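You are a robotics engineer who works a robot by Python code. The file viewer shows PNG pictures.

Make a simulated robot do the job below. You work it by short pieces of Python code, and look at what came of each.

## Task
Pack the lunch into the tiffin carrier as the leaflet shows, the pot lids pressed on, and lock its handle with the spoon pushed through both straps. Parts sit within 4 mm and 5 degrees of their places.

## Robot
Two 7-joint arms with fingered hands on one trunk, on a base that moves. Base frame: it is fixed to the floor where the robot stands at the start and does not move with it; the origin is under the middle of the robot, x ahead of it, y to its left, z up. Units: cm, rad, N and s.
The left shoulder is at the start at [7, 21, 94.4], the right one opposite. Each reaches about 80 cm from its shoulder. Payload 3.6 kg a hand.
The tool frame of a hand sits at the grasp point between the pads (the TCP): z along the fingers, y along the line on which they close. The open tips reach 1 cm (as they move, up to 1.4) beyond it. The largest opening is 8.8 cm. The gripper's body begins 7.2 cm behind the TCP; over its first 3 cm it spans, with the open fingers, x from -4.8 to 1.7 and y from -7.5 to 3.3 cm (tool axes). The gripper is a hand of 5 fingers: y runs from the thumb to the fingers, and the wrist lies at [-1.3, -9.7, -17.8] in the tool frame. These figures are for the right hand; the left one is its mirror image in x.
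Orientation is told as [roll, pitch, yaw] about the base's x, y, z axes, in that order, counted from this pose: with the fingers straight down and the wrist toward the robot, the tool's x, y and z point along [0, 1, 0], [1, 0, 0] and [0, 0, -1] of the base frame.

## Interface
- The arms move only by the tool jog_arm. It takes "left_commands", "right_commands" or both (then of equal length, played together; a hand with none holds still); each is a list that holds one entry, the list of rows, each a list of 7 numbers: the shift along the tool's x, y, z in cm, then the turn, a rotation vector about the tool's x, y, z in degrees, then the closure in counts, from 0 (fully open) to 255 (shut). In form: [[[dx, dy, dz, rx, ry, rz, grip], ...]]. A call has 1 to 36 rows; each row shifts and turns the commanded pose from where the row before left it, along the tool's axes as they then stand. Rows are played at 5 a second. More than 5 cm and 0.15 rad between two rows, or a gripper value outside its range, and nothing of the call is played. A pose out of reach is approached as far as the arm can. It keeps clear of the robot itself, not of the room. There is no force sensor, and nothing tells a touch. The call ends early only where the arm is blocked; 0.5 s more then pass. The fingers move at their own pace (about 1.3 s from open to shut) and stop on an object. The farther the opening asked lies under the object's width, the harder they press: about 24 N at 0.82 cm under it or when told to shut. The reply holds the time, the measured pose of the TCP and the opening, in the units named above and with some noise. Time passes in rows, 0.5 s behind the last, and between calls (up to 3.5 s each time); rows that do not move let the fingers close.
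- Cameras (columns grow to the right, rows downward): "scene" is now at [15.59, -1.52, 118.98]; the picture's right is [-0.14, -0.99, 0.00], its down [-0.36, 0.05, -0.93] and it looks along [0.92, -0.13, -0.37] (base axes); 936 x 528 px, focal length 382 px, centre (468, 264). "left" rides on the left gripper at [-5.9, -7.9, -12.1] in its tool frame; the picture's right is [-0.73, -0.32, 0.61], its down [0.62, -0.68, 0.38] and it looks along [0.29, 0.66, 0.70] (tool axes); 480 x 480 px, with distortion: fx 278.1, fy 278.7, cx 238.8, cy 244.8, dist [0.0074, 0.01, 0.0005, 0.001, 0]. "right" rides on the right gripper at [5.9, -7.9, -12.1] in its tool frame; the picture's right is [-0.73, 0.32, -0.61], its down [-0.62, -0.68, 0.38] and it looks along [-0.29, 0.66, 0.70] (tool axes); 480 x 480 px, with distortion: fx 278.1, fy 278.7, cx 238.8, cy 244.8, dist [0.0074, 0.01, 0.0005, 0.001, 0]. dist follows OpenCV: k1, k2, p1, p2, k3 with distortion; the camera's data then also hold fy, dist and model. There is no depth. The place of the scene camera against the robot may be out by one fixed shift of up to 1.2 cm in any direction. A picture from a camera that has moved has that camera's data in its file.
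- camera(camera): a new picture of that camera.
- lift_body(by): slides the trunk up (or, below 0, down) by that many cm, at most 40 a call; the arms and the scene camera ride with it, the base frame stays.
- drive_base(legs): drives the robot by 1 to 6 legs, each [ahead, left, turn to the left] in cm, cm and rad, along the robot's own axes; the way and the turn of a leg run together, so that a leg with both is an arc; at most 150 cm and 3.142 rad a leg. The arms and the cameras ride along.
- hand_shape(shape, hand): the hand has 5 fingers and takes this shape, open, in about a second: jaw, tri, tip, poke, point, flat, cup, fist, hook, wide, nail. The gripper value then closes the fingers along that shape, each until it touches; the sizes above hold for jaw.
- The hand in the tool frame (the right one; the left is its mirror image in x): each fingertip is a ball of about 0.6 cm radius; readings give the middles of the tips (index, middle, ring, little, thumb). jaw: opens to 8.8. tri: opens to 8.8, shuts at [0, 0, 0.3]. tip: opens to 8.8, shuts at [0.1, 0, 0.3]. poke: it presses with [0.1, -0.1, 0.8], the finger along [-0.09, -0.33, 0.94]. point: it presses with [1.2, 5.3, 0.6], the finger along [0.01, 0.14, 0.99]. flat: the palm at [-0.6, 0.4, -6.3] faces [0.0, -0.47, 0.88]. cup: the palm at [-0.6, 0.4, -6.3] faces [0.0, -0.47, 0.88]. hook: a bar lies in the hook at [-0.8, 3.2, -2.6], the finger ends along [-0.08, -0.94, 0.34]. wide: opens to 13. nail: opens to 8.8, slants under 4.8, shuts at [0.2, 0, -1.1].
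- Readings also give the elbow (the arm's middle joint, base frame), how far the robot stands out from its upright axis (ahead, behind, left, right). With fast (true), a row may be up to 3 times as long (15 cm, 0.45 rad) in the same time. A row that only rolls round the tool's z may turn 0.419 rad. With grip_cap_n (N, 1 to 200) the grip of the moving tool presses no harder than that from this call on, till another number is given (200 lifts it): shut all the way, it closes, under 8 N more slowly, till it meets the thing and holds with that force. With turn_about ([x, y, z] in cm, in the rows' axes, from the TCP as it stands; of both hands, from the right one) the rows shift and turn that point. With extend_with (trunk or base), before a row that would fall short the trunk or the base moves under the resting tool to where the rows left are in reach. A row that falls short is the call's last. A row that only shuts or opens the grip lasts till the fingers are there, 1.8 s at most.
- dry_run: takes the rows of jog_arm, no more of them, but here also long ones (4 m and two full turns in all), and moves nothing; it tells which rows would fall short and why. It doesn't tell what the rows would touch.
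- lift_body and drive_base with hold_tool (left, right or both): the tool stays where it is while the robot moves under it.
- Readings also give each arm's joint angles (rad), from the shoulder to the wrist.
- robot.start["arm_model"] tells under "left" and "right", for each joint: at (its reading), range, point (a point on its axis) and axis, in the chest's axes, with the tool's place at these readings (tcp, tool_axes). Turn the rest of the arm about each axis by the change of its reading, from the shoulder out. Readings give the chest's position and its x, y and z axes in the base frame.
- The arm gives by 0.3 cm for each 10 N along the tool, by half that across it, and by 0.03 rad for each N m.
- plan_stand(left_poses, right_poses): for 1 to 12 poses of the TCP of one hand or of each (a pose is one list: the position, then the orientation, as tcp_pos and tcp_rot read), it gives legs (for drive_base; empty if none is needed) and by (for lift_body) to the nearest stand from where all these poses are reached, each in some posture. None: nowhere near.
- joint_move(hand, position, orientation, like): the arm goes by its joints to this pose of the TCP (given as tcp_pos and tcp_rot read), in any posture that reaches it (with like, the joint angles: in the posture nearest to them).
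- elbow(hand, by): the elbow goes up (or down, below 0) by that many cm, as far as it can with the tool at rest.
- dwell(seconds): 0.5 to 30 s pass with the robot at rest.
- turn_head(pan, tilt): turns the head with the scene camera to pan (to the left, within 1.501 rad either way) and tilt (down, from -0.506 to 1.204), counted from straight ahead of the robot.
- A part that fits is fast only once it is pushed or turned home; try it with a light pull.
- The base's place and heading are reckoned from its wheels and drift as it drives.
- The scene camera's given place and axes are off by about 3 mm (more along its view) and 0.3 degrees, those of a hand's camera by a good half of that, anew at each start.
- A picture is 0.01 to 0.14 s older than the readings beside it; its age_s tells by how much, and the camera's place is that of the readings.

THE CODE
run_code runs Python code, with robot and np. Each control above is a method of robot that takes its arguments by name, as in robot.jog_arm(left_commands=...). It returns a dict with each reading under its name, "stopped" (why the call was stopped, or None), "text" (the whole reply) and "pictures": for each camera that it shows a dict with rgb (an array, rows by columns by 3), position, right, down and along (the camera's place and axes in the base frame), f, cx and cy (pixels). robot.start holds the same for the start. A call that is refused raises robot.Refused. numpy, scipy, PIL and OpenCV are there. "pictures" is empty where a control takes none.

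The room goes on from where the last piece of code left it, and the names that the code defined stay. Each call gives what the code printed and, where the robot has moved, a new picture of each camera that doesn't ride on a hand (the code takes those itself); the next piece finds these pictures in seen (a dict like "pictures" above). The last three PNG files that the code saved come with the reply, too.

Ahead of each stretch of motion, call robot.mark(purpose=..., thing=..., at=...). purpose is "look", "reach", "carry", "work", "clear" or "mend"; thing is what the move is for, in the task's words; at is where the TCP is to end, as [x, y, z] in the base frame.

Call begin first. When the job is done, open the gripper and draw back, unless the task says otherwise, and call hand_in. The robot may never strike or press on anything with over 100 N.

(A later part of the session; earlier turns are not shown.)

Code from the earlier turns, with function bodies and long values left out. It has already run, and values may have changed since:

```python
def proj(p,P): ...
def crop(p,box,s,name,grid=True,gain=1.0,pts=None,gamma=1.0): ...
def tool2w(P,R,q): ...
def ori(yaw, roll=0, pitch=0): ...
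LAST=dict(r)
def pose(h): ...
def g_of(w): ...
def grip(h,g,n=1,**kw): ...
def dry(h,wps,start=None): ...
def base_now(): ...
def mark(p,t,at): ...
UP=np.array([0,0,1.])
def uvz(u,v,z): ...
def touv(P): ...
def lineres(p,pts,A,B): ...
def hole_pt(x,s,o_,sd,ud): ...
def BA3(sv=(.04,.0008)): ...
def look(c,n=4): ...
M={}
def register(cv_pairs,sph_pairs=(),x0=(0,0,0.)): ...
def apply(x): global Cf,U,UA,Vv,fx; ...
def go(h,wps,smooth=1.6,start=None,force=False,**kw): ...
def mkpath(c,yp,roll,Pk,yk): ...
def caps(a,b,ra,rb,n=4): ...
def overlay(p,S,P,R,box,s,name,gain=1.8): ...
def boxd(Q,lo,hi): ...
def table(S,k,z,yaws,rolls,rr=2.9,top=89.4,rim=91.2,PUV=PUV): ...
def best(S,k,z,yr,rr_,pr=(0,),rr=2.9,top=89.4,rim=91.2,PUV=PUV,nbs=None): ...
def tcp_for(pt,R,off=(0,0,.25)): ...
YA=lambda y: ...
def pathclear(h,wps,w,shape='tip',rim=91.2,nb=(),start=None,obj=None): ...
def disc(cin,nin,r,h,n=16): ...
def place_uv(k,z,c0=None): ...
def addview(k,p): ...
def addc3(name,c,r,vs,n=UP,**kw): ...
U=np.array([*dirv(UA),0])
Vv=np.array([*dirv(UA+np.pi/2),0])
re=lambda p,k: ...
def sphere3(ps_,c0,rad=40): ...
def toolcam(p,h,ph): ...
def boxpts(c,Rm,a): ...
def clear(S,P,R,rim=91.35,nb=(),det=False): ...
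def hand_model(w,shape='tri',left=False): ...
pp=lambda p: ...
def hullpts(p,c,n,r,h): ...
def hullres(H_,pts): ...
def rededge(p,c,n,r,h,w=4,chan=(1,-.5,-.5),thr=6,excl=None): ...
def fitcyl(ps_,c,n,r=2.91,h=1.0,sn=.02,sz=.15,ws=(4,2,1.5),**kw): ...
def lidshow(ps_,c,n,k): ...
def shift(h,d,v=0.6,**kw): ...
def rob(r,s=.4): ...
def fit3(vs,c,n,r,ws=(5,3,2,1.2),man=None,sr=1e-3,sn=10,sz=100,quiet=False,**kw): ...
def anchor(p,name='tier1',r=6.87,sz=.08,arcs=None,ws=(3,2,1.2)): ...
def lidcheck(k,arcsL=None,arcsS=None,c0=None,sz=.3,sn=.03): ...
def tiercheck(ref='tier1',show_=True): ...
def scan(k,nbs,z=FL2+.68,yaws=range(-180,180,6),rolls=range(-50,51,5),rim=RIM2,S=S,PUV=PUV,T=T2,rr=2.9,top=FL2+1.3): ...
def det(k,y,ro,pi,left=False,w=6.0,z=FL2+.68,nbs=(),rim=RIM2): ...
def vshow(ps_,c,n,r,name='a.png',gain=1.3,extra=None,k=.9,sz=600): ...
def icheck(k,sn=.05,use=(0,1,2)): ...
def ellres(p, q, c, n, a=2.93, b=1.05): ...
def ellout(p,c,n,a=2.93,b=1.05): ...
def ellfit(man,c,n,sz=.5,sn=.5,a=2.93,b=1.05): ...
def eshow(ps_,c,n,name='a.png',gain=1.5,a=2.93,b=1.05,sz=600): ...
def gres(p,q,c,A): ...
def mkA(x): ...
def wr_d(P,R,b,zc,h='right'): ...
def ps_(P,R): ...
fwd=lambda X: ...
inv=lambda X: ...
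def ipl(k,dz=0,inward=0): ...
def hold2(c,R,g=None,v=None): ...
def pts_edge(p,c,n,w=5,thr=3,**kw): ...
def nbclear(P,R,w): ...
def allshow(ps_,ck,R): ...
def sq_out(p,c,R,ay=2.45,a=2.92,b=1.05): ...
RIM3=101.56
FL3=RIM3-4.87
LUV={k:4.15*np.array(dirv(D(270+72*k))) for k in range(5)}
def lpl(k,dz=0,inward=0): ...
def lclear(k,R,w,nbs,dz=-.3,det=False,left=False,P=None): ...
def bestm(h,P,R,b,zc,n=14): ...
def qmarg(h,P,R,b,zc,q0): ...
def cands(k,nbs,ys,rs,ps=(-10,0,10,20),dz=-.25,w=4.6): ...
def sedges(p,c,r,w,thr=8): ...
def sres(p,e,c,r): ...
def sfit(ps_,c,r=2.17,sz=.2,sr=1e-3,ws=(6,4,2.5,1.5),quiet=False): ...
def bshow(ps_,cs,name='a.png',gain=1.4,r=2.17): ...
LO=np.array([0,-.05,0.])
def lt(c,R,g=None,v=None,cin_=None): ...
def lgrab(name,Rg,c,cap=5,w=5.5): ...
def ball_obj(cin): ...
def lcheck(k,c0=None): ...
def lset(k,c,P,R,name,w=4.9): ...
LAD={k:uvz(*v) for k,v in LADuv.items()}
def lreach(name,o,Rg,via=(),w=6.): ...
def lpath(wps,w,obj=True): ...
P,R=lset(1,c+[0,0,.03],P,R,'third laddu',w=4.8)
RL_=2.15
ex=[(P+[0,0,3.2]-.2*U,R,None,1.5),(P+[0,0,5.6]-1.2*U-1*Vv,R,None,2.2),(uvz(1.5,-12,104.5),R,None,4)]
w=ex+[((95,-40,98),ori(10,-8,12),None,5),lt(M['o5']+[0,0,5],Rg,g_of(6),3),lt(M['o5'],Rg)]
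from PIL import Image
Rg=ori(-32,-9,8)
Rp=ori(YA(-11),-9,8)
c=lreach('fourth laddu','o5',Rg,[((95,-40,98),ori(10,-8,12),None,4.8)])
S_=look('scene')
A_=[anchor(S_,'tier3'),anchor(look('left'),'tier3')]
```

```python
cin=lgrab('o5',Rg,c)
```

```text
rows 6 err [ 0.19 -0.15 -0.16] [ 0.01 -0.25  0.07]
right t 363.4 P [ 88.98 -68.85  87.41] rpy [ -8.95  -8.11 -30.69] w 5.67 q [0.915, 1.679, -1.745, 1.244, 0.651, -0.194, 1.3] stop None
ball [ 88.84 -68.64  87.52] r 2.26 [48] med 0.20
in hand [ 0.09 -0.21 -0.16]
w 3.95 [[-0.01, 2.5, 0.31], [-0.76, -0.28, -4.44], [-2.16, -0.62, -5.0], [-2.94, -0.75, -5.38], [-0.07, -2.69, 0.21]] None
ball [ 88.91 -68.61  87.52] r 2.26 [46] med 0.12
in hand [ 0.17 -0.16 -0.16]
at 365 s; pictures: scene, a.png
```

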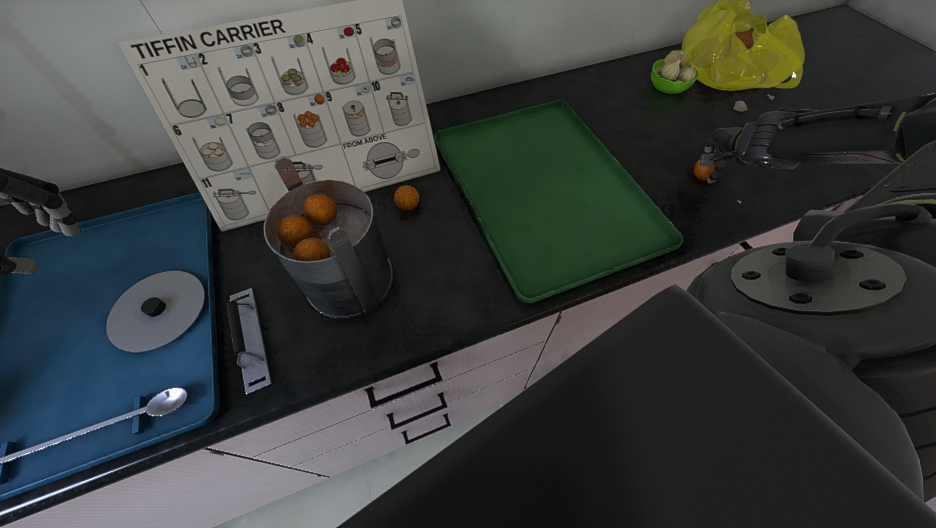

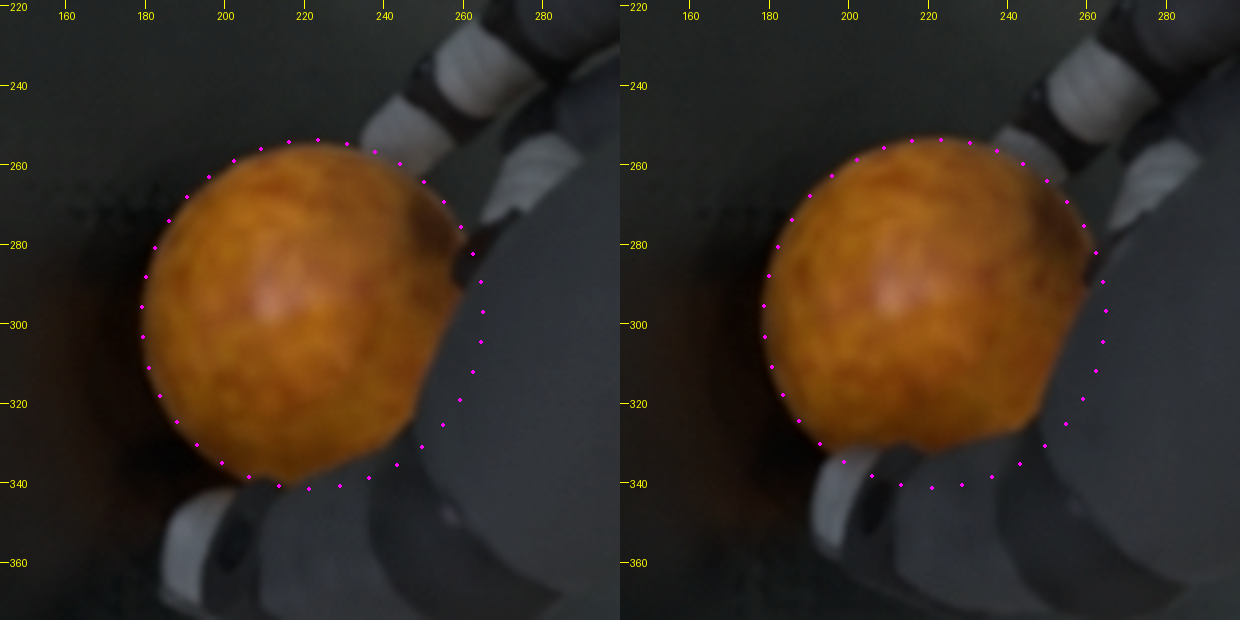

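```python
LUV0=dict(LUV);LUV[0]=LUV0[0]+np.array([.1,0])
c=M['o5']
w=[lt(c+[0,0,3],Rg,None,1.5,cin),lt((93,-45,91.5),ori(-15,-9,8),None,4,cin),lt((96,-22,97),ori(0,-9,8),None,4,cin),lt(uvz(-.5,-12,105.2),Rp,None,3.5,cin),lt(lpl(0,5.5,.3),Rp,None,2.5,cin),lt(lpl(0,1.3,.1),Rp,None,1.2,cin)]
m=lpath(w,4.0);print(m);print(dry('right',w+[lt(lpl(0),Rp,None,1,cin)]))
```

```text
frame [2.6 1.1 0.9 1.3 0.8 0.5 0.5 0.5] balls [2.6 1.7 1.1 0.7 0.5]
[0.46 0.55]
every row is in reach
right fingertips at the last pose, as now bent (base frame): [[99.1, -1.5, 98.8], [95.7, -1.6, 103.1], [95.4, -3.0, 103.9], [95.3, -3.8, 104.5], [94.0, -1.8, 98.2]]
at 365 s; pictures: scene
```

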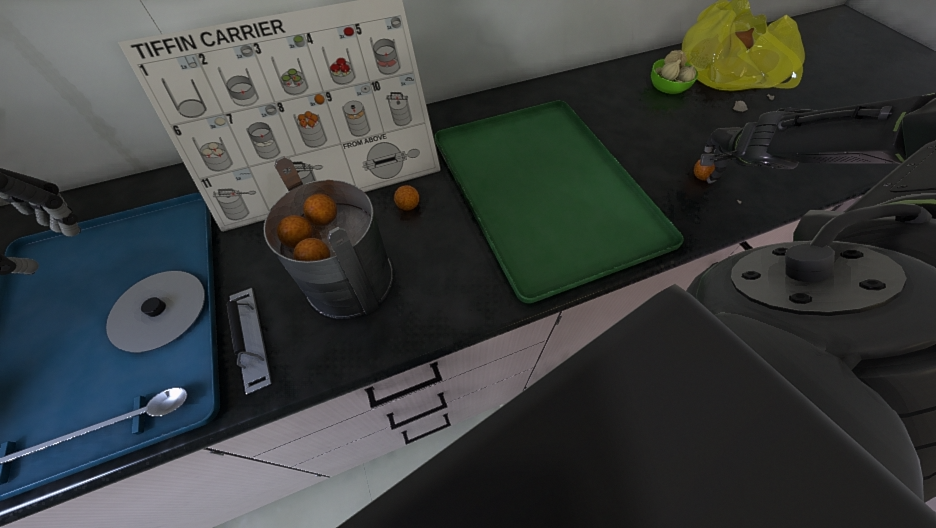

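```python
w[3]=lt(uvz(0,-12,105.6),Rp,None,3.5,cin);w[4]=lt(lpl(0,6,.3),Rp,None,2.5,cin)
print(lpath(w,4.0))
mark('carry','fourth laddu',lt(lpl(0),Rp,cin_=cin)[0])
go('right',w)
c,V,P,R=lcheck(0)
```

```text
frame [2.1 1.3 1.6 1.4 0.8 0.5 0.5 0.5] balls [2.5 1.7 1.1 0.7 0.5]
[0.46 0.55]
rows 28 err [0.05 0.22 0.17] [ 0.3   0.12 -0.18]
right t 371.8 P [ 96.68  -1.51 100.2 ] rpy [-8.78 -7.8   3.16] w 3.87 q [2.004, 0.436, -2.248, 2.14, 0.874, -1.309, 1.953] stop None
anchor [ 0.21 -0.18 -0.07] anchor [ 0.15 -0.06 -0.02] anchor [ 0.03  0.06 -0.05] 
kin [0.09 0.3  1.47]
ball [ 96.54  -1.25 100.34] r 2.25 [64, 45] med 0.84
seen [0.15 0.37 1.5 ]
at 372 s; pictures: scene, a.png
```

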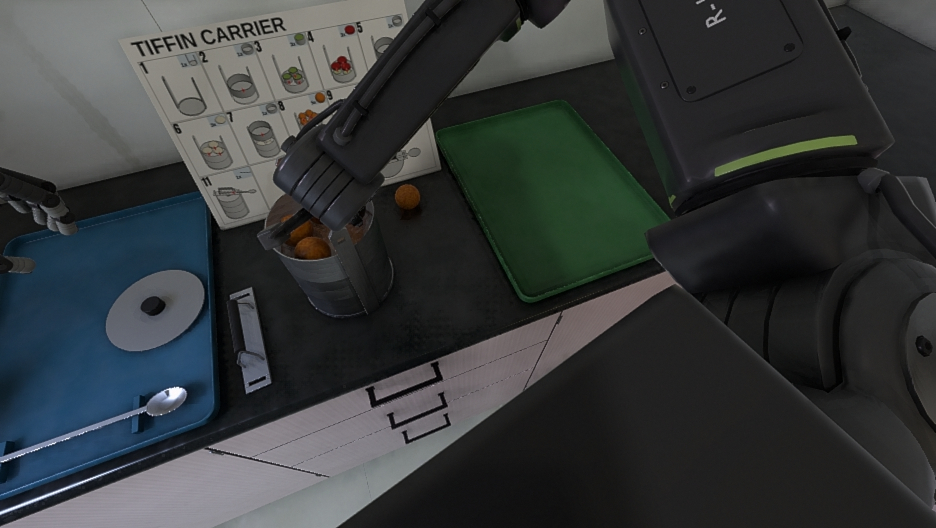

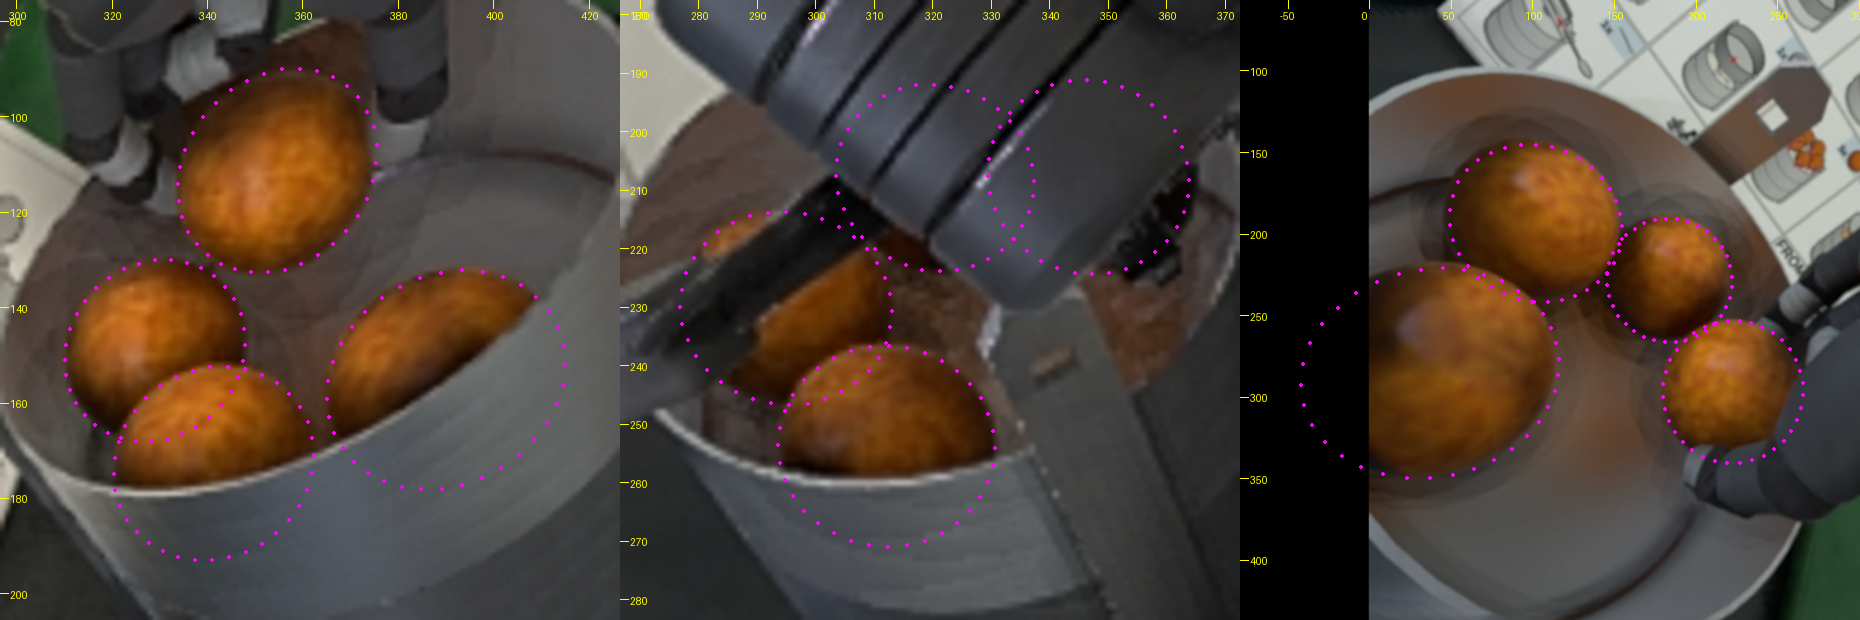

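```python
P,R=lset(0,c+[0,0,.0],P,R,'fourth laddu',w=4.8)
LUV[0]=LUV0[0];print(touv(LAD[0])-touv(lpl(0)))
```

```text
rows 5 err [-0.01 -0.09  0.22] [-0.02 -0.11 -0.08]
right t 373.2 P [96.61 -1.99 98.89] rpy [-8.81 -7.91  3.08] w 3.86 q [1.977, 0.431, -2.281, 2.136, 0.829, -1.297, 1.984] stop None
w 4.56 [[-0.03, 2.91, 0.31], [-0.7, -0.2, -4.82], [-2.05, -0.41, -5.44], [-3.06, -0.52, -5.89], [-0.11, -3.07, 0.25]] None
anchor [ 0.18 -0.17 -0.05] anchor [ 0.13 -0.08 -0.01] anchor [ 0.01 -0.16  0.01] 
kin [0. 0. 0.]
ball [96.91 -2.26 98.58] r 2.25 [47, 42] med 1.07
seen [ 0.29 -0.7  -0.26]
[ 0.39 -0.7  -0.26]
at 374 s; pictures: scene, a.png
```

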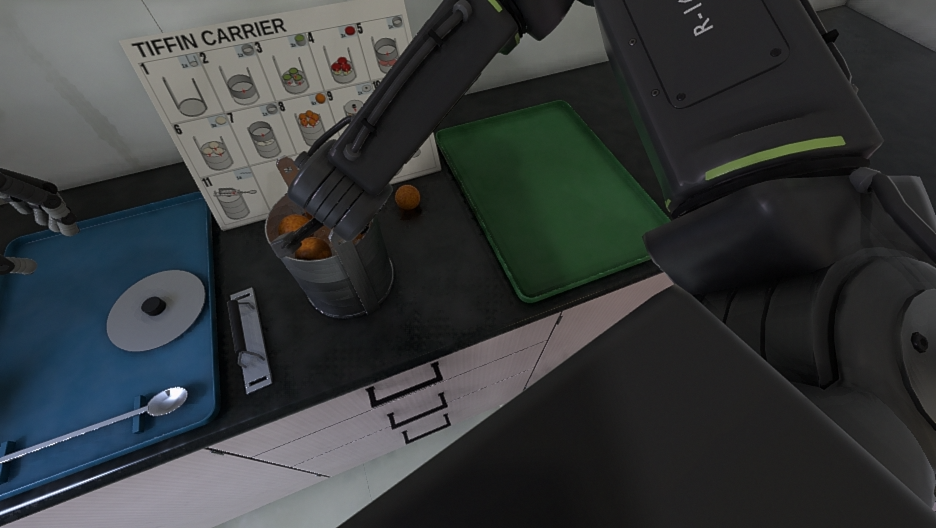

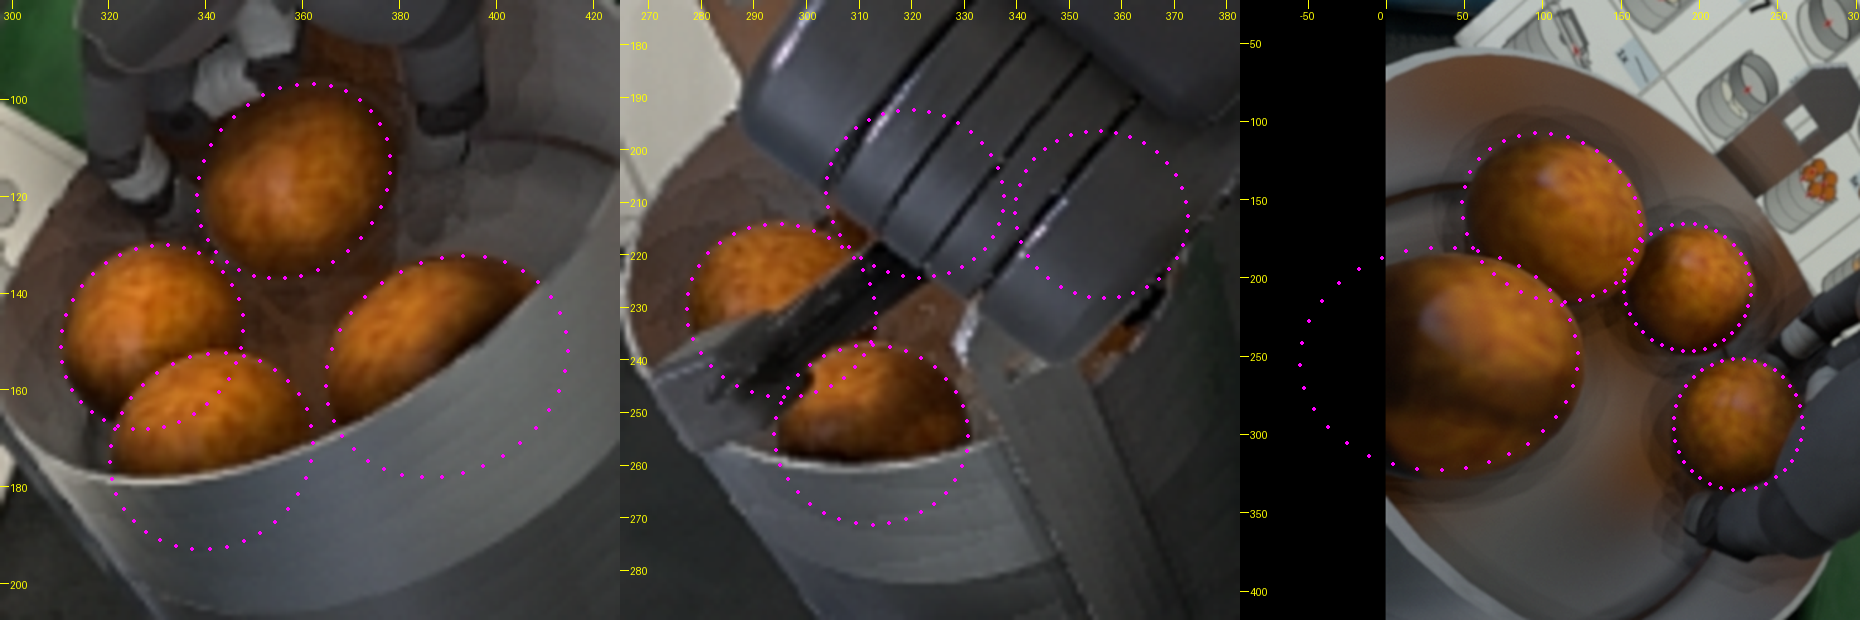

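```python
raw=[look(x,6) for x in ('left','right')];A=[anchor(p,'tier3') for p in raw];print()
print(RL_,FL3,lpl(0))
for sz in (.2,.03):
    for As in (A,raw,[A[0]],[A[1]]):
        c_=sfit(As,lpl(0)+[0.1,-.3,-.06],r=2.25,sz=sz,ws=(4,2.5,1.5,1.2),quiet=True);print(sz,len(As),touv(c_)-touv(lpl(0)))
P,R=pose('right');print('kin',touv(P+R@cin)-touv(lpl(0)))
crop(A[0],(320,80,410,160),9,'a.png',gain=2.0,pts=proj(A[0],ellout(A[0],LAD[0],UP,2.25,2.25)[::2]))
crop(A[1],(160,220,290,360),6,'b.png',gain=2.2,pts=proj(A[1],ellout(A[1],LAD[0],UP,2.25,2.25)[::2]))
```

```text
anchor [ 0.18 -0.17 -0.05] anchor [ 0.09  0.04 -0.19] 
2.15 96.69 [96.38 -1.67 98.84]
0.2 2 [ 0.11 -0.24 -0.05]
0.2 2 [ 0.02 -0.26  0.1 ]
0.2 1 [ 0.42 -1.42 -0.77]
0.2 1 [ 0.4  -0.45 -0.31]
0.03 2 [ 0.11 -0.24 -0.05]
0.03 2 [ 0.21 -0.39 -0.07]
0.03 1 [ 0.13 -0.49 -0.08]
0.03 1 [ 0.12 -0.25 -0.06]
kin [-0.02 -0.23 -0.1 ]
at 374 s; pictures: a.png, b.png
```

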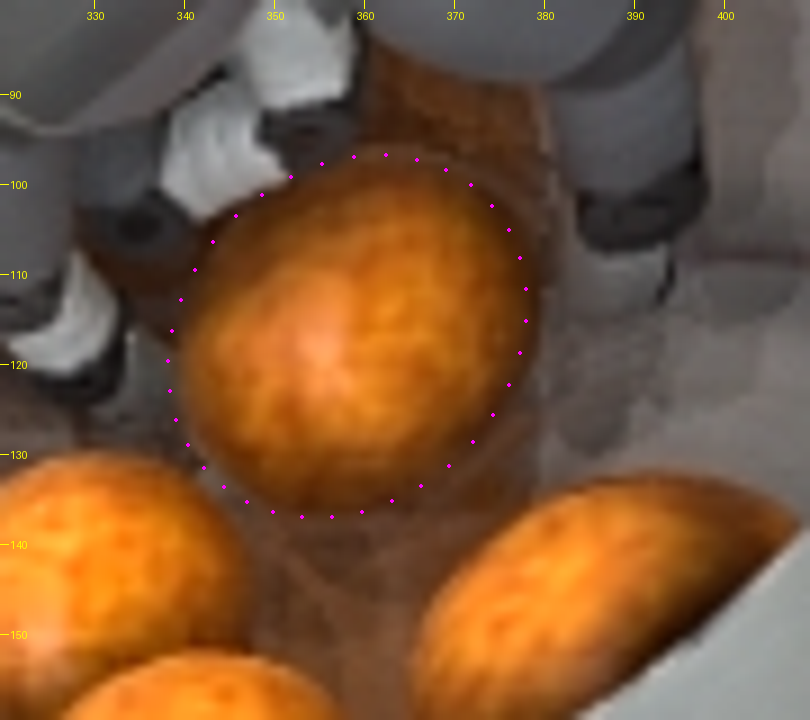

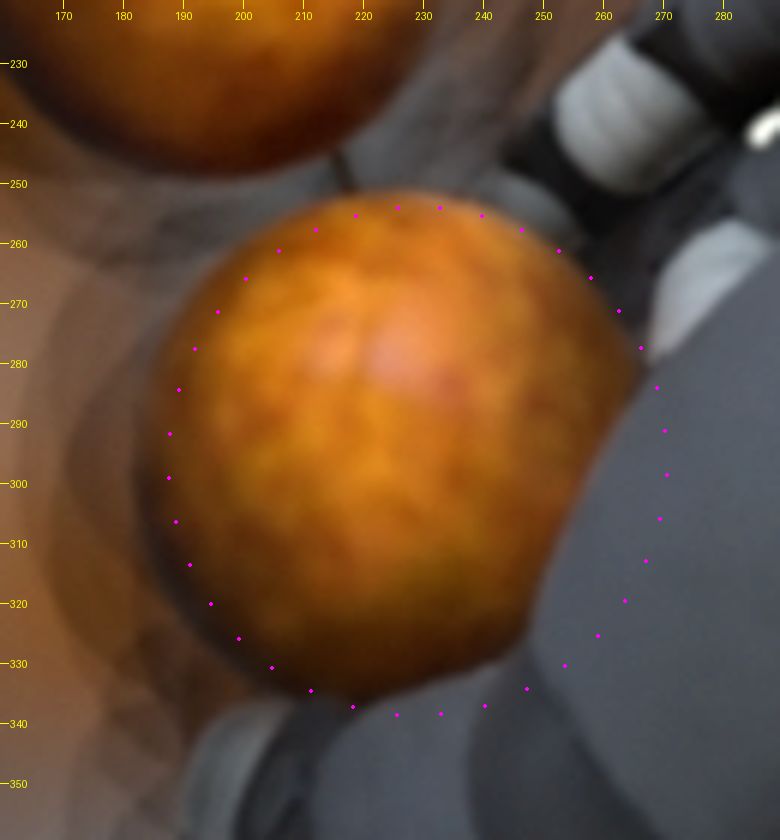

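```python
raw=[look(x,16) for x in ('left','right')]
A=[anchor(p,'tier3') for p in raw];print()
def circpts(c,r,n=120):
    t=np.linspace(0,2*np.pi,n,endpoint=False);return np.array(c)+r*np.c_[np.cos(t),np.sin(t),0*t]
for As in (A,raw,[A[0]],[A[1]]):
    c_=sfit(As,lpl(0)+[0.1,-.3,-.06],r=2.25,sz=.03,ws=(4,2.5,1.5,1.2),quiet=True);print(len(As),touv(c_)-touv(lpl(0)))
for k in (1,2,3):
    c_=sfit([A[1]],LAD[k],r=2.25,sz=.03,ws=(4,2.5,1.5,1.2),quiet=True);print(k,touv(c_)-touv(lpl(k)))
crop(A[1],(0,20,330,480),2.6,'b.png',gain=2.0,pts=proj(A[1],circpts(M['tier3'],6.87)))
```

```text
anchor [ 0.18 -0.17 -0.05] anchor [ 0.09  0.04 -0.19] 
2 [ 0.11 -0.24 -0.05]
2 [ 0.19 -0.38 -0.05]
1 [ 0.2  -0.66 -0.08]
1 [ 0.12 -0.23 -0.06]
1 [-0.09  0.18 -0.1 ]
2 [-0.08  0.06 -0.07]
3 [-0.13 -0.06 -0.09]
at 374 s; pictures: b.png
```

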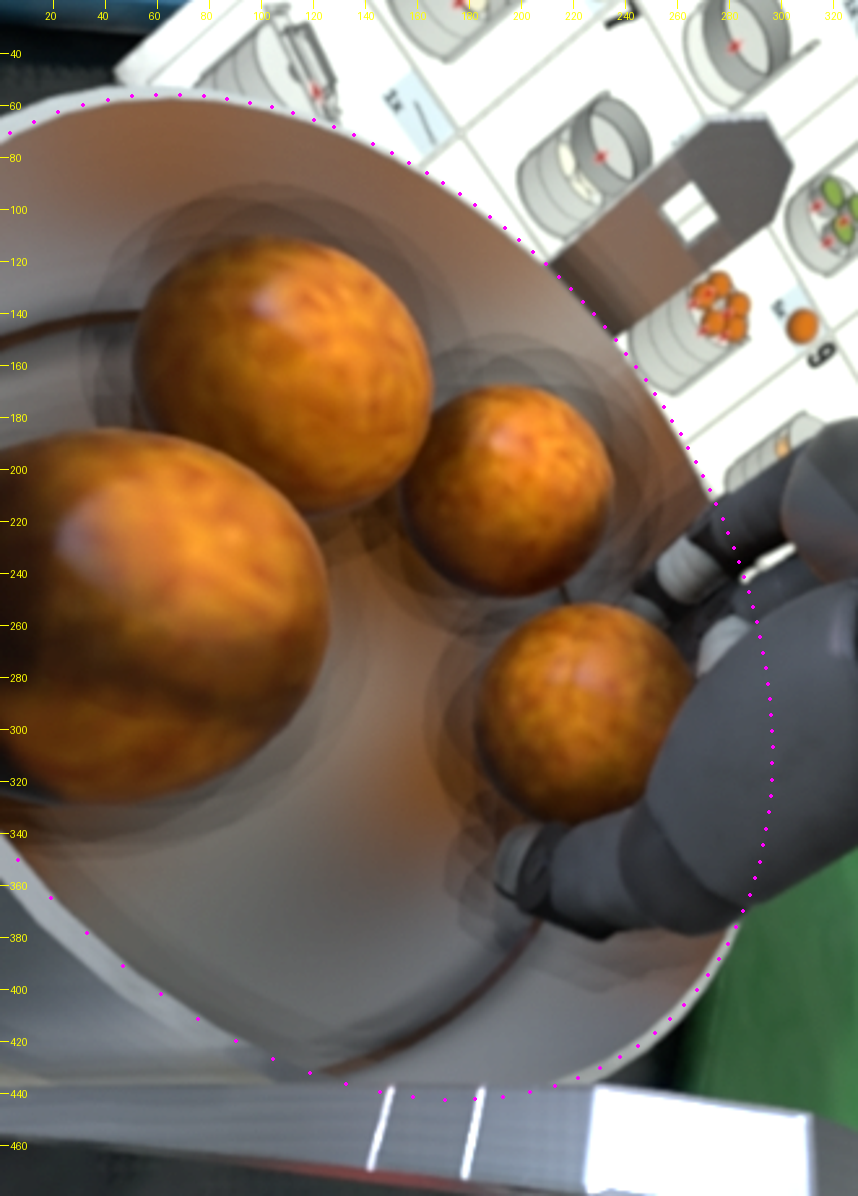

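```python
P,R=pose('right');d=-.02*U+.26*Vv
mark('mend','fourth laddu',P+d)
grip('right',255,grip_cap_n=5)
go('right',[(P+d*.5+[0,0,.25],R,None,.35),(P+d,R,None,.35)],start=(P,R),smooth=.6)
def lmeas(ks,cams=('left','right'),pa=None,c0=None):
    raw=[look(x,6) for x in cams];A=[]
    for p in raw:
        q=anchor(p,'tier3',ws=(5,3,2,1.2));A.append(anchor(q,'tier3'))
    print();o={}
    for k in ks:
        for As in [A]+[[a] for a in A]:
            c_=sfit(As,(LAD.get(k,lpl(k)) if c0 is None else c0)*[1,1,0]+[0,0,98.79],r=2.25,sz=.04,ws=(4,2.5,1.5,1.2),quiet=True);print(k,len(As),touv(c_)-touv(lpl(k)),end=' | ')
            if As is A:o[k]=c_
        print()
    return o,A
o,A=lmeas([0],c0=lpl(0));P,R=pose('right');print('kin',touv(P+R@cin)-touv(lpl(0)))
crop(A[1],(0,20,330,480),2.2,'b.png',gain=2.0,pts=np.vstack([proj(A[1],circpts(M['tier3'],6.87)),proj(A[1],ellout(A[1],o[0],UP,2.25,2.25)[::2])]))
```

```text
w 3.85 [[0.01, 2.59, 0.42], [-0.7, -0.32, -4.51], [-2.12, -0.61, -5.09], [-3.0, -0.63, -5.61], [-0.05, -2.74, 0.3]] None
rows 3 err [-0.02  0.17  0.03] [-0.1  -0.02 -0.12]
right t 376.8 P [96.49 -1.65 98.66] rpy [-8.83 -7.84  3.13] w 3.83 q [1.972, 0.422, -2.276, 2.133, 0.831, -1.302, 1.99] stop None
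anchor [ 0.12 -0.11 -0.04] anchor [ 0.01 -0.02 -0.02] anchor [ 0.02 -0.08 -0.2 ] anchor [ 0.01  0.01 -0.01] 
0 2 [ 0.01  0.14 -0.11] | 0 1 [ 0.17  0.27 -0.07] | 0 1 [-0.06  0.19 -0.06] | 
kin [-0.02  0.2  -0.07]
at 377 s; pictures: scene, b.png
```

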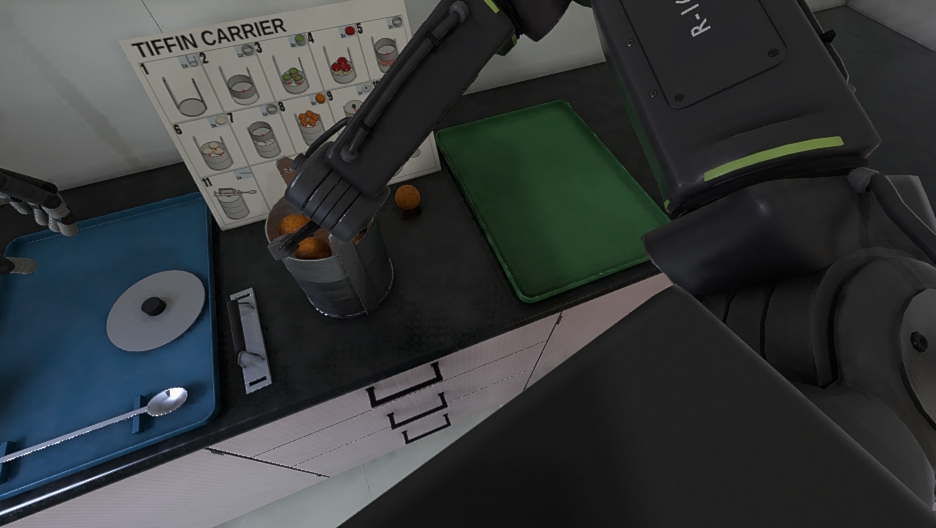

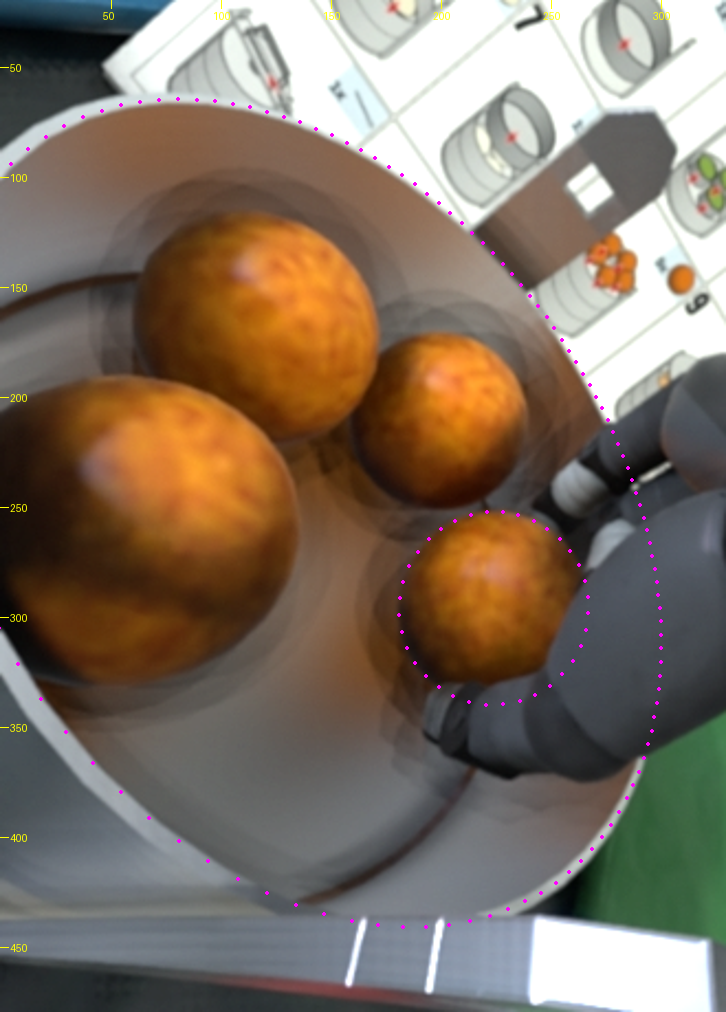

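```python
mark('clear','fourth laddu',P+[0,0,6])
grip('right',g_of(4.8))
o,A=lmeas([0,1,2,3],c0=None) if LAD.update({0:lpl(0)}) is None else None
LAD[0]=o[0]
P,R=pose('right')
ex=[(P+[0,0,3.5]+Vv*.1,R,None,1.5),(P+[0,0,5.8]-Vv*1+U*.3,R,None,2.2),(uvz(1.5,-12,104.8),R,None,4)]
print(lpath(ex,4.8,obj=False))
```

```text
w 4.95 [[-0.03, 2.93, 0.42], [-0.67, -0.25, -4.02], [-2.09, -0.6, -4.73], [-3.08, -0.59, -5.42], [-0.03, -3.07, 0.29]] None
anchor [ 0.12 -0.11 -0.05] anchor [ 0.01 -0.02 -0.03] anchor [ 0.02 -0.07 -0.21] anchor [ 0.    0.   -0.01] 
0 2 [-0.07  0.17 -0.06] | 0 1 [-0.06  0.03 -0.07] | 0 1 [-0.07  0.17 -0.05] | 
1 2 [-0.06  0.17 -0.11] | 1 1 [ 0.01  0.21 -0.07] | 1 1 [-0.09  0.2  -0.1 ] | 
2 2 [-0.04  0.07 -0.1 ] | 2 1 [-0.03  0.08 -0.06] | 2 1 [-0.12  0.09 -0.06] | 
3 2 [-0.14 -0.06 -0.09] | 3 1 [-0.15 -0.01 -0.05] | 3 1 [-0.12 -0.1  -0.07] | 
frame [0.7 0.7 0.7 1.4 1.7] balls [-0.2  0.   0.8  2. ]
[ 0.66 -0.17]
at 378 s; pictures: scene
```

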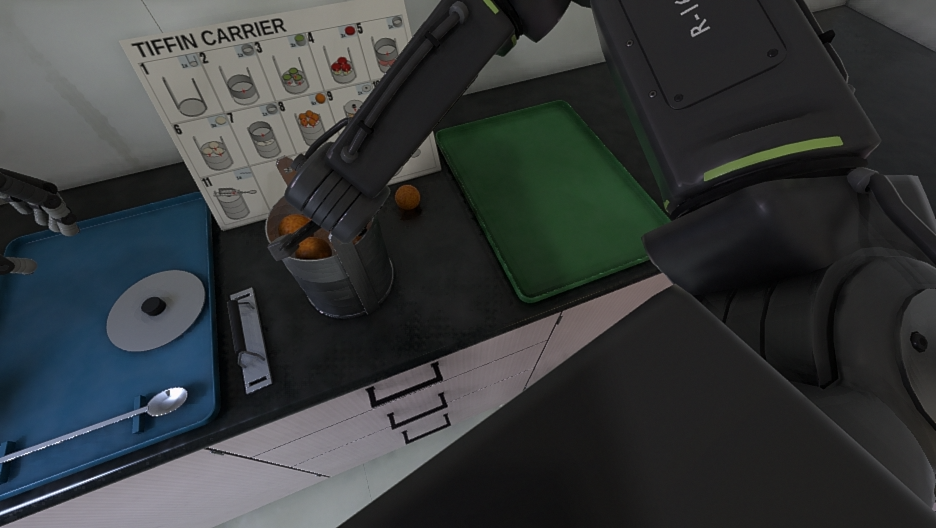

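```python
for k in (1,2,3):LAD[k]=o[k]
import itertools
def lcl2(c,R,w,cin_=LO):
    S=hand_model(w,'tip');P=c-R@cin_;d=clear(S,P,R,RIM3,(),True);W_=tool2w(P,R,S[:,:3]);o={j:v[0] for j,v in d.items()}
    for j in LAD:
        if j==4:continue
        e=np.linalg.norm(W_-LAD[j],axis=1)-S[:,3]-2.2;o[j]=round(float(e.min()),2)
    return o
out=[]
for y,ro,pi in itertools.product((96,100,104,108,112,116),(-5,0,5,10),(-10,-5,0,5,10)):
    o_=lcl2(lpl(4),ori(YA(y),ro,pi),4.6);out.append((round(min([o_['wall']+.1,o_['near']-.1]+[o_[j] for j in range(4)]),2),y,ro,pi,o_))
out.sort(key=lambda t:-t[0])
for t in out[:10]:print(t)
Rp=ori(YA(105),5,0);print(lcl2(lpl(4),Rp,4.6))
b,zc=base_now();print(wr_d(lpl(4),Rp,b,zc),wr_d(lpl(4,6),Rp,b,zc))
for yg in (30,45,60,75):
    Rg=ori(yg,5,0);S=hand_model(6,'tip');W_=tool2w(M['o1'],Rg,S[:,:3])
    print(yg,wr_d(M['o1'],Rg,b,zc),'leaf',((112+(W_[:,2]-85.4)*.5-W_[:,0])*.89-S[:,3]).min(),'frame',clear(S,M['o1'],Rg,RIM3),clear(S,M['o1']+[0,0,5],Rg,RIM3))
```

```text
(0.06, 108, 5, -5, {'wall': 0.02, 'near': 0.9, 'far': 5.52, 2: 2.11, 3: 0.22, 1: 3.11, 0: 0.06})
(0.05, 108, 0, 0, {'wall': -0.0, 'near': 0.56, 'far': 6.25, 2: 2.77, 3: 0.23, 1: 3.42, 0: 0.05})
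(0.04, 104, 0, 0, {'wall': 0.18, 'near': 0.7, 'far': 6.36, 2: 2.78, 3: 0.04, 1: 3.35, 0: 0.25})
(0.04, 104, 0, 10, {'wall': -0.04, 'near': 0.96, 'far': 6.24, 2: 3.17, 3: 0.04, 1: 3.14, 0: 0.16})
(0.03, 104, 0, 5, {'wall': 0.13, 'near': 0.83, 'far': 6.28, 2: 2.98, 3: 0.03, 1: 3.24, 0: 0.19})
(0.03, 104, 5, 5, {'wall': 0.3, 'near': 1.28, 'far': 5.5, 2: 2.5, 3: 0.03, 1: 2.77, 0: 0.16})
(0.03, 104, 5, 10, {'wall': 0.11, 'near': 1.34, 'far': 5.52, 2: 2.7, 3: 0.03, 1: 2.66, 0: 0.13})
(0.03, 104, 10, 5, {'wall': 0.47, 'near': 1.59, 'far': 4.75, 2: 2.02, 3: 0.03, 1: 2.3, 0: 0.11})
(0.02, 104, -5, 0, {'wall': -0.03, 'near': 0.2, 'far': 7.17, 2: 3.26, 3: 0.02, 1: 3.82, 0: 0.27})
(0.02, 104, -5, 5, {'wall': -0.05, 'near': 0.31, 'far': 7.07, 2: 3.46, 3: 0.02, 1: 3.71, 0: 0.23})
{'wall': 0.33, 'near': 1.17, 'far': 5.52, 2: 2.29, 3: 0.07, 1: 2.9, 0: 0.14}
44.93756024371864 44.516197934946966
30 47.10628356939267 leaf 2.255221923421995 frame 6.1089022803851485 7.364304854382807
45 49.14435482479413 leaf 2.796760229259191 frame 8.765997185047105 9.728143428117553
60 51.50343393307775 leaf 2.7281082289434595 frame 9.069700387121305 9.069700387121305
75 53.991937930000645 leaf 2.6413937008244375 frame 8.114271443583453 8.114271443583453
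at 378 s; pictures: none, as the robot has not moved
```

```python
Rp=ori(YA(106),5,0);Rg=ori(55,5,0)
ex[-1]=(uvz(2,-11,104.8),R,None,4)
via=[(uvz(5,-15,99),ori(30,0,4),None,4)]
w=ex+via+[lt(M['o1']+[0,0,5],Rg,g_of(6),3)]
print(lpath(w,6,obj=False))
print(dry('right',w+[lt(M['o1'],Rg),lt(M['o1']+[0,0,4],Rg),lt(uvz(1,-13,105.5),ori(YA(90),5,0)),lt(uvz(-2,-3,105.5),Rp),lt(lpl(4,5.5,.8),Rp),lt(lpl(4),Rp)]))
```

```text
frame [0.2 0.3 0.3 1.2 1.7] balls [0.1 0.6 1.2 2.2]
[0.23 0.08]
every row is in reach
right fingertips at the last pose, as now bent (base frame): [[90.3, 2.8, 98.4], [92.9, 0.5, 102.7], [94.3, 0.9, 103.3], [95.2, 1.4, 103.9], [93.3, -2.5, 98.5]]
at 378 s; pictures: scene
```

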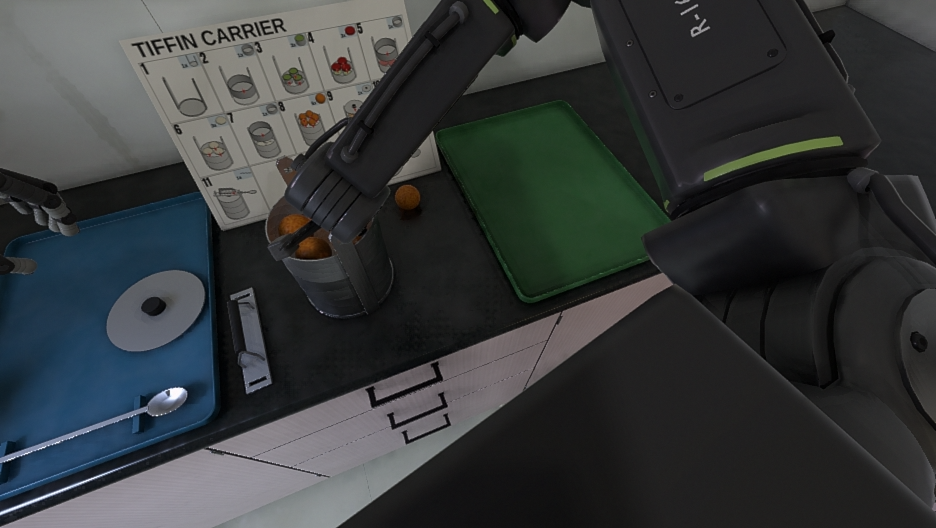

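```python
mark('clear','fourth laddu',ex[-1][0])
go('right',ex,start=(P,R))
c=lreach('fifth laddu','o1',Rg,via)
o,A=lmeas([0,1,2,3],cams=('left','scene'))
bshow(A,list(o.values()),r=2.25)
```

```text
rows 7 err [-0.08 -0.06 -0.14] [0.06 0.13 0.03]
right t 380.3 P [ 99.98  -7.93 104.66] rpy [-8.77 -7.68  3.16] w 4.95 q [2.157, 0.66, -2.309, 2.145, 0.922, -1.183, 1.721] stop None
rows 9 err [ 0.08 -0.13  0.  ] [-0.4   0.03 -0.18]
right t 382.8 P [106.79 -12.15  92.52] rpy [ 4.8   0.35 54.81] w 6.16 q [1.55, 0.881, -1.939, 1.436, 1.993, -0.609, -0.475] stop None
ball [106.84 -12.15  87.5 ] r 2.27 [70] med 0.34
[ 0.16 -0.09 -0.02]
anchor [ 0.03  0.06 -0.16] anchor [ 0.02 -0.07 -0.07] anchor [ 0.11  0.01 -0.04] anchor [ 0.03  0.01 -0.04] 
0 2 [ 0.07  0.09 -0.09] | 0 1 [ 0.1   0.06 -0.09] | 0 1 [ 0.04  0.11 -0.08] | 
1 2 [-0.04  0.18 -0.06] | 1 1 [-0.11  0.12 -0.08] | 1 1 [-0.03  0.19 -0.06] | 
2 2 [ 0.03 -0.01 -0.12] | 2 1 [-0.01  0.1  -0.06] | 2 1 [-0.01 -0.02 -0.07] | 
3 2 [-0.15 -0.07 -0.08] | 3 1 [-0.14 -0.05 -0.05] | 3 1 [-0.2  -0.06 -0.06] |
at 383 s; pictures: scene, a.png
```

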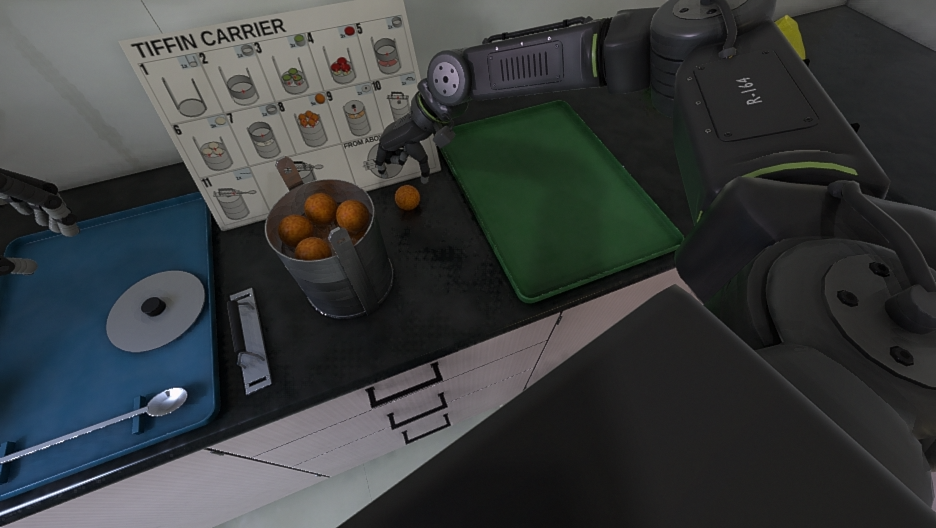

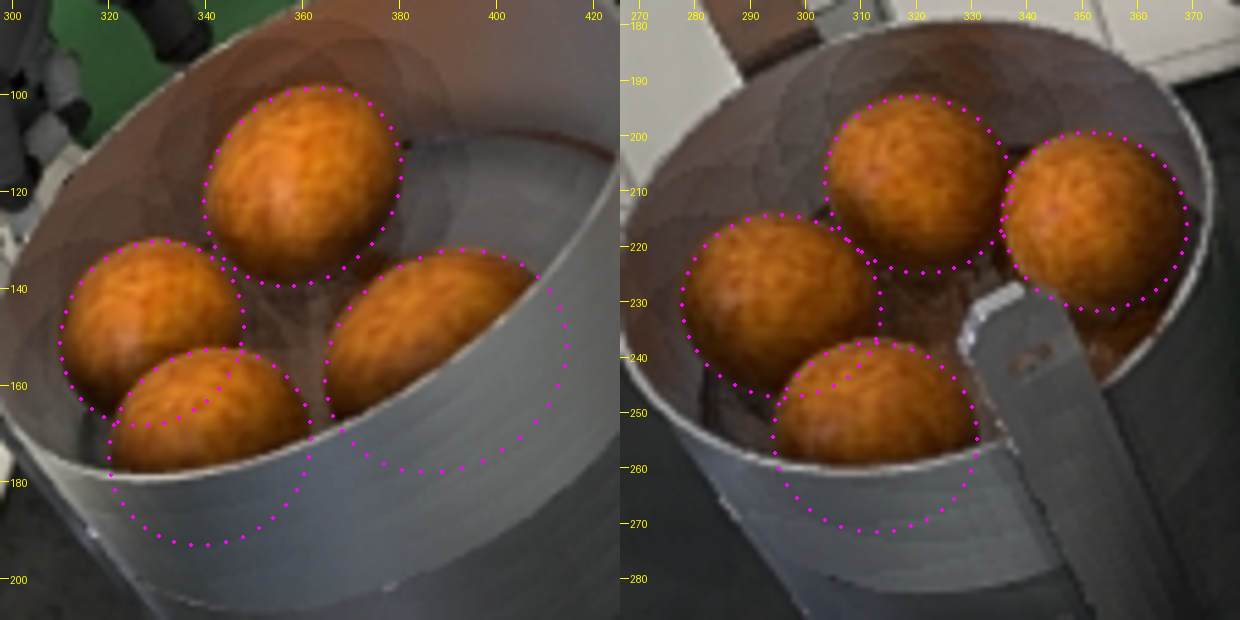

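```python
LAD.update(o)
cin=lgrab('o1',Rg,c)
c=M['o1']
w=[lt(c+[0,0,3],Rg,None,1.5,cin),lt(uvz(3,-14,99),ori(80,5,0),None,3.5,cin),lt(uvz(-1,-11.5,105.8),ori(YA(92),5,0),None,3.5,cin),lt(uvz(-2.2,-4,105.8),Rp,None,2.5,cin),lt(lpl(4,6,.5),Rp,None,2,cin),lt(lpl(4,3,.05),Rp,None,1.2,cin)]
m=lpath(w,4.0);print(m);print(lpath(w+[lt(lpl(4),Rp,None,1,cin)],4.0));print(dry('right',w+[lt(lpl(4),Rp,None,1,cin)]))
```

```text
rows 6 err [0.05 0.11 0.22] [ 0.1  -0.09  0.37]
right t 384.7 P [106.92 -12.    87.75] rpy [ 4.98 -0.13 55.37] w 5.72 q [1.405, 0.838, -1.88, 1.335, 2.026, -0.56, -0.592] stop None
ball [106.83 -11.92  87.5 ] r 2.26 [64] med 0.33
in hand [0.09 0.02 0.26]
w 3.83 [[-0.07, 2.49, 0.4], [-0.72, -0.29, -4.59], [-2.09, -0.58, -5.09], [-3.02, -0.74, -5.61], [-0.09, -2.67, 0.23]] None
ball [106.78 -12.03  87.5 ] r 2.26 [48] med 0.18
in hand [ 0.09 -0.1   0.27]
frame [2.7 2.2 2.  2.4 1.9 1.3 1.1 0.5 0.4] balls [2.8 2.9 2.7 1.9 1.4 1.2]
[0.42 1.18]
frame [2.7 2.2 2.  2.5 1.8 1.3 1.  0.5 0.4 0.4 0.4 0.4] balls [2.8 2.9 2.7 1.9 1.2 0.8 0.4 0.1 0.1]
[0.36 0.13]
every row is in reach
right fingertips at the last pose, as now bent (base frame): [[90.7, 2.6, 98.6], [93.0, 0.7, 103.5], [94.4, 1.1, 103.9], [95.3, 1.5, 104.3], [93.2, -2.0, 98.8]]
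at 386 s; pictures: scene, a.png
```

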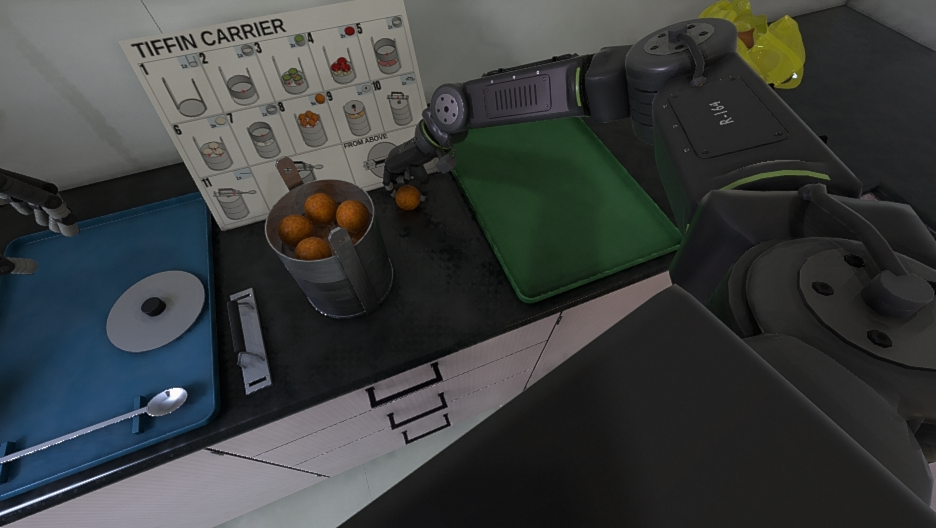

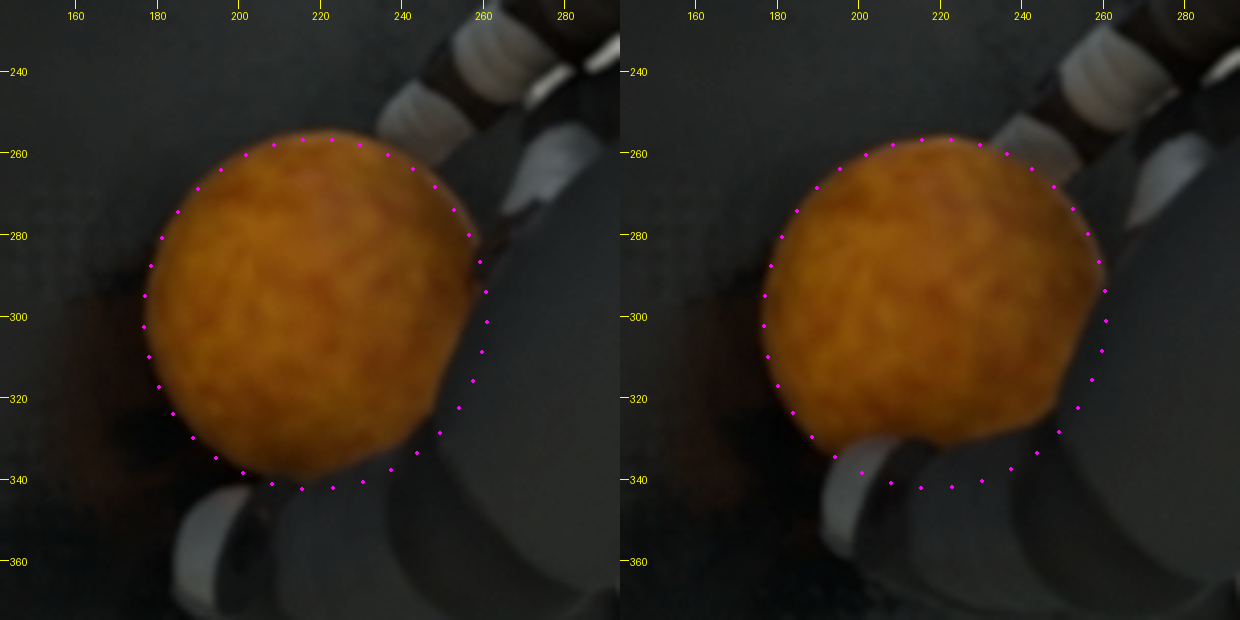

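```python
w[-1]=lt(lpl(4,2.5,.05),Rp,None,1.2,cin)
mark('carry','fifth laddu',lt(lpl(4),Rp,cin_=cin)[0])
go('right',w)
def lcheck2(k,c0=None,cams=('left','scene','right')):
    P,R=pose('right');A=[anchor(anchor(look(x,6),'tier3',ws=(5,3,2,1.2)),'tier3') for x in cams];ck=P+R@cin if c0 is None else c0
    print('\nkin',touv(ck)-touv(lpl(k)))
    c=sfit(A,ck,r=2.25,sz=.15,ws=(4,2.5,1.5));print('seen',touv(c)-touv(lpl(k)))
    for a in A: print('  one',touv(sfit([a],c,r=2.25,sz=.02,ws=(3,2,1.5),quiet=True))-touv(lpl(k)))
    ims=[]
    bshow(A,[c]+[LAD[j] for j in LAD if j!=k],r=2.25);return c,A,P,R
c,V,P,R=lcheck2(4)
```

```text
rows 18 err [-0.18 -0.02  0.06] [-0.03  0.13 -0.22]
right t 390.5 P [ 91.8    0.37 101.66] rpy [  5.13  -0.03 118.9 ] w 3.86 q [1.658, 0.684, -1.78, 1.67, 2.243, -1.14, -1.105] stop None
anchor [ 0.02  0.06 -0.09] anchor [ 0.03 -0.05 -0.06] anchor [ 0.11  0.01 -0.04] anchor [ 0.03  0.   -0.03] anchor [ 0.04 -0.11 -0.17] anchor [ 0.    0.   -0.01] 
kin [-0.13  0.03  2.56]
ball [ 91.81   0.18 101.35] r 2.25 [41, 41, 37] med 0.82
seen [-0.08 -0.03  2.51]
  one [-0.08 -0.04  2.51]
  one [-0.04 -0.02  2.51]
  one [-0.1  -0.2   2.51]
at 390 s; pictures: scene, a.png
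```

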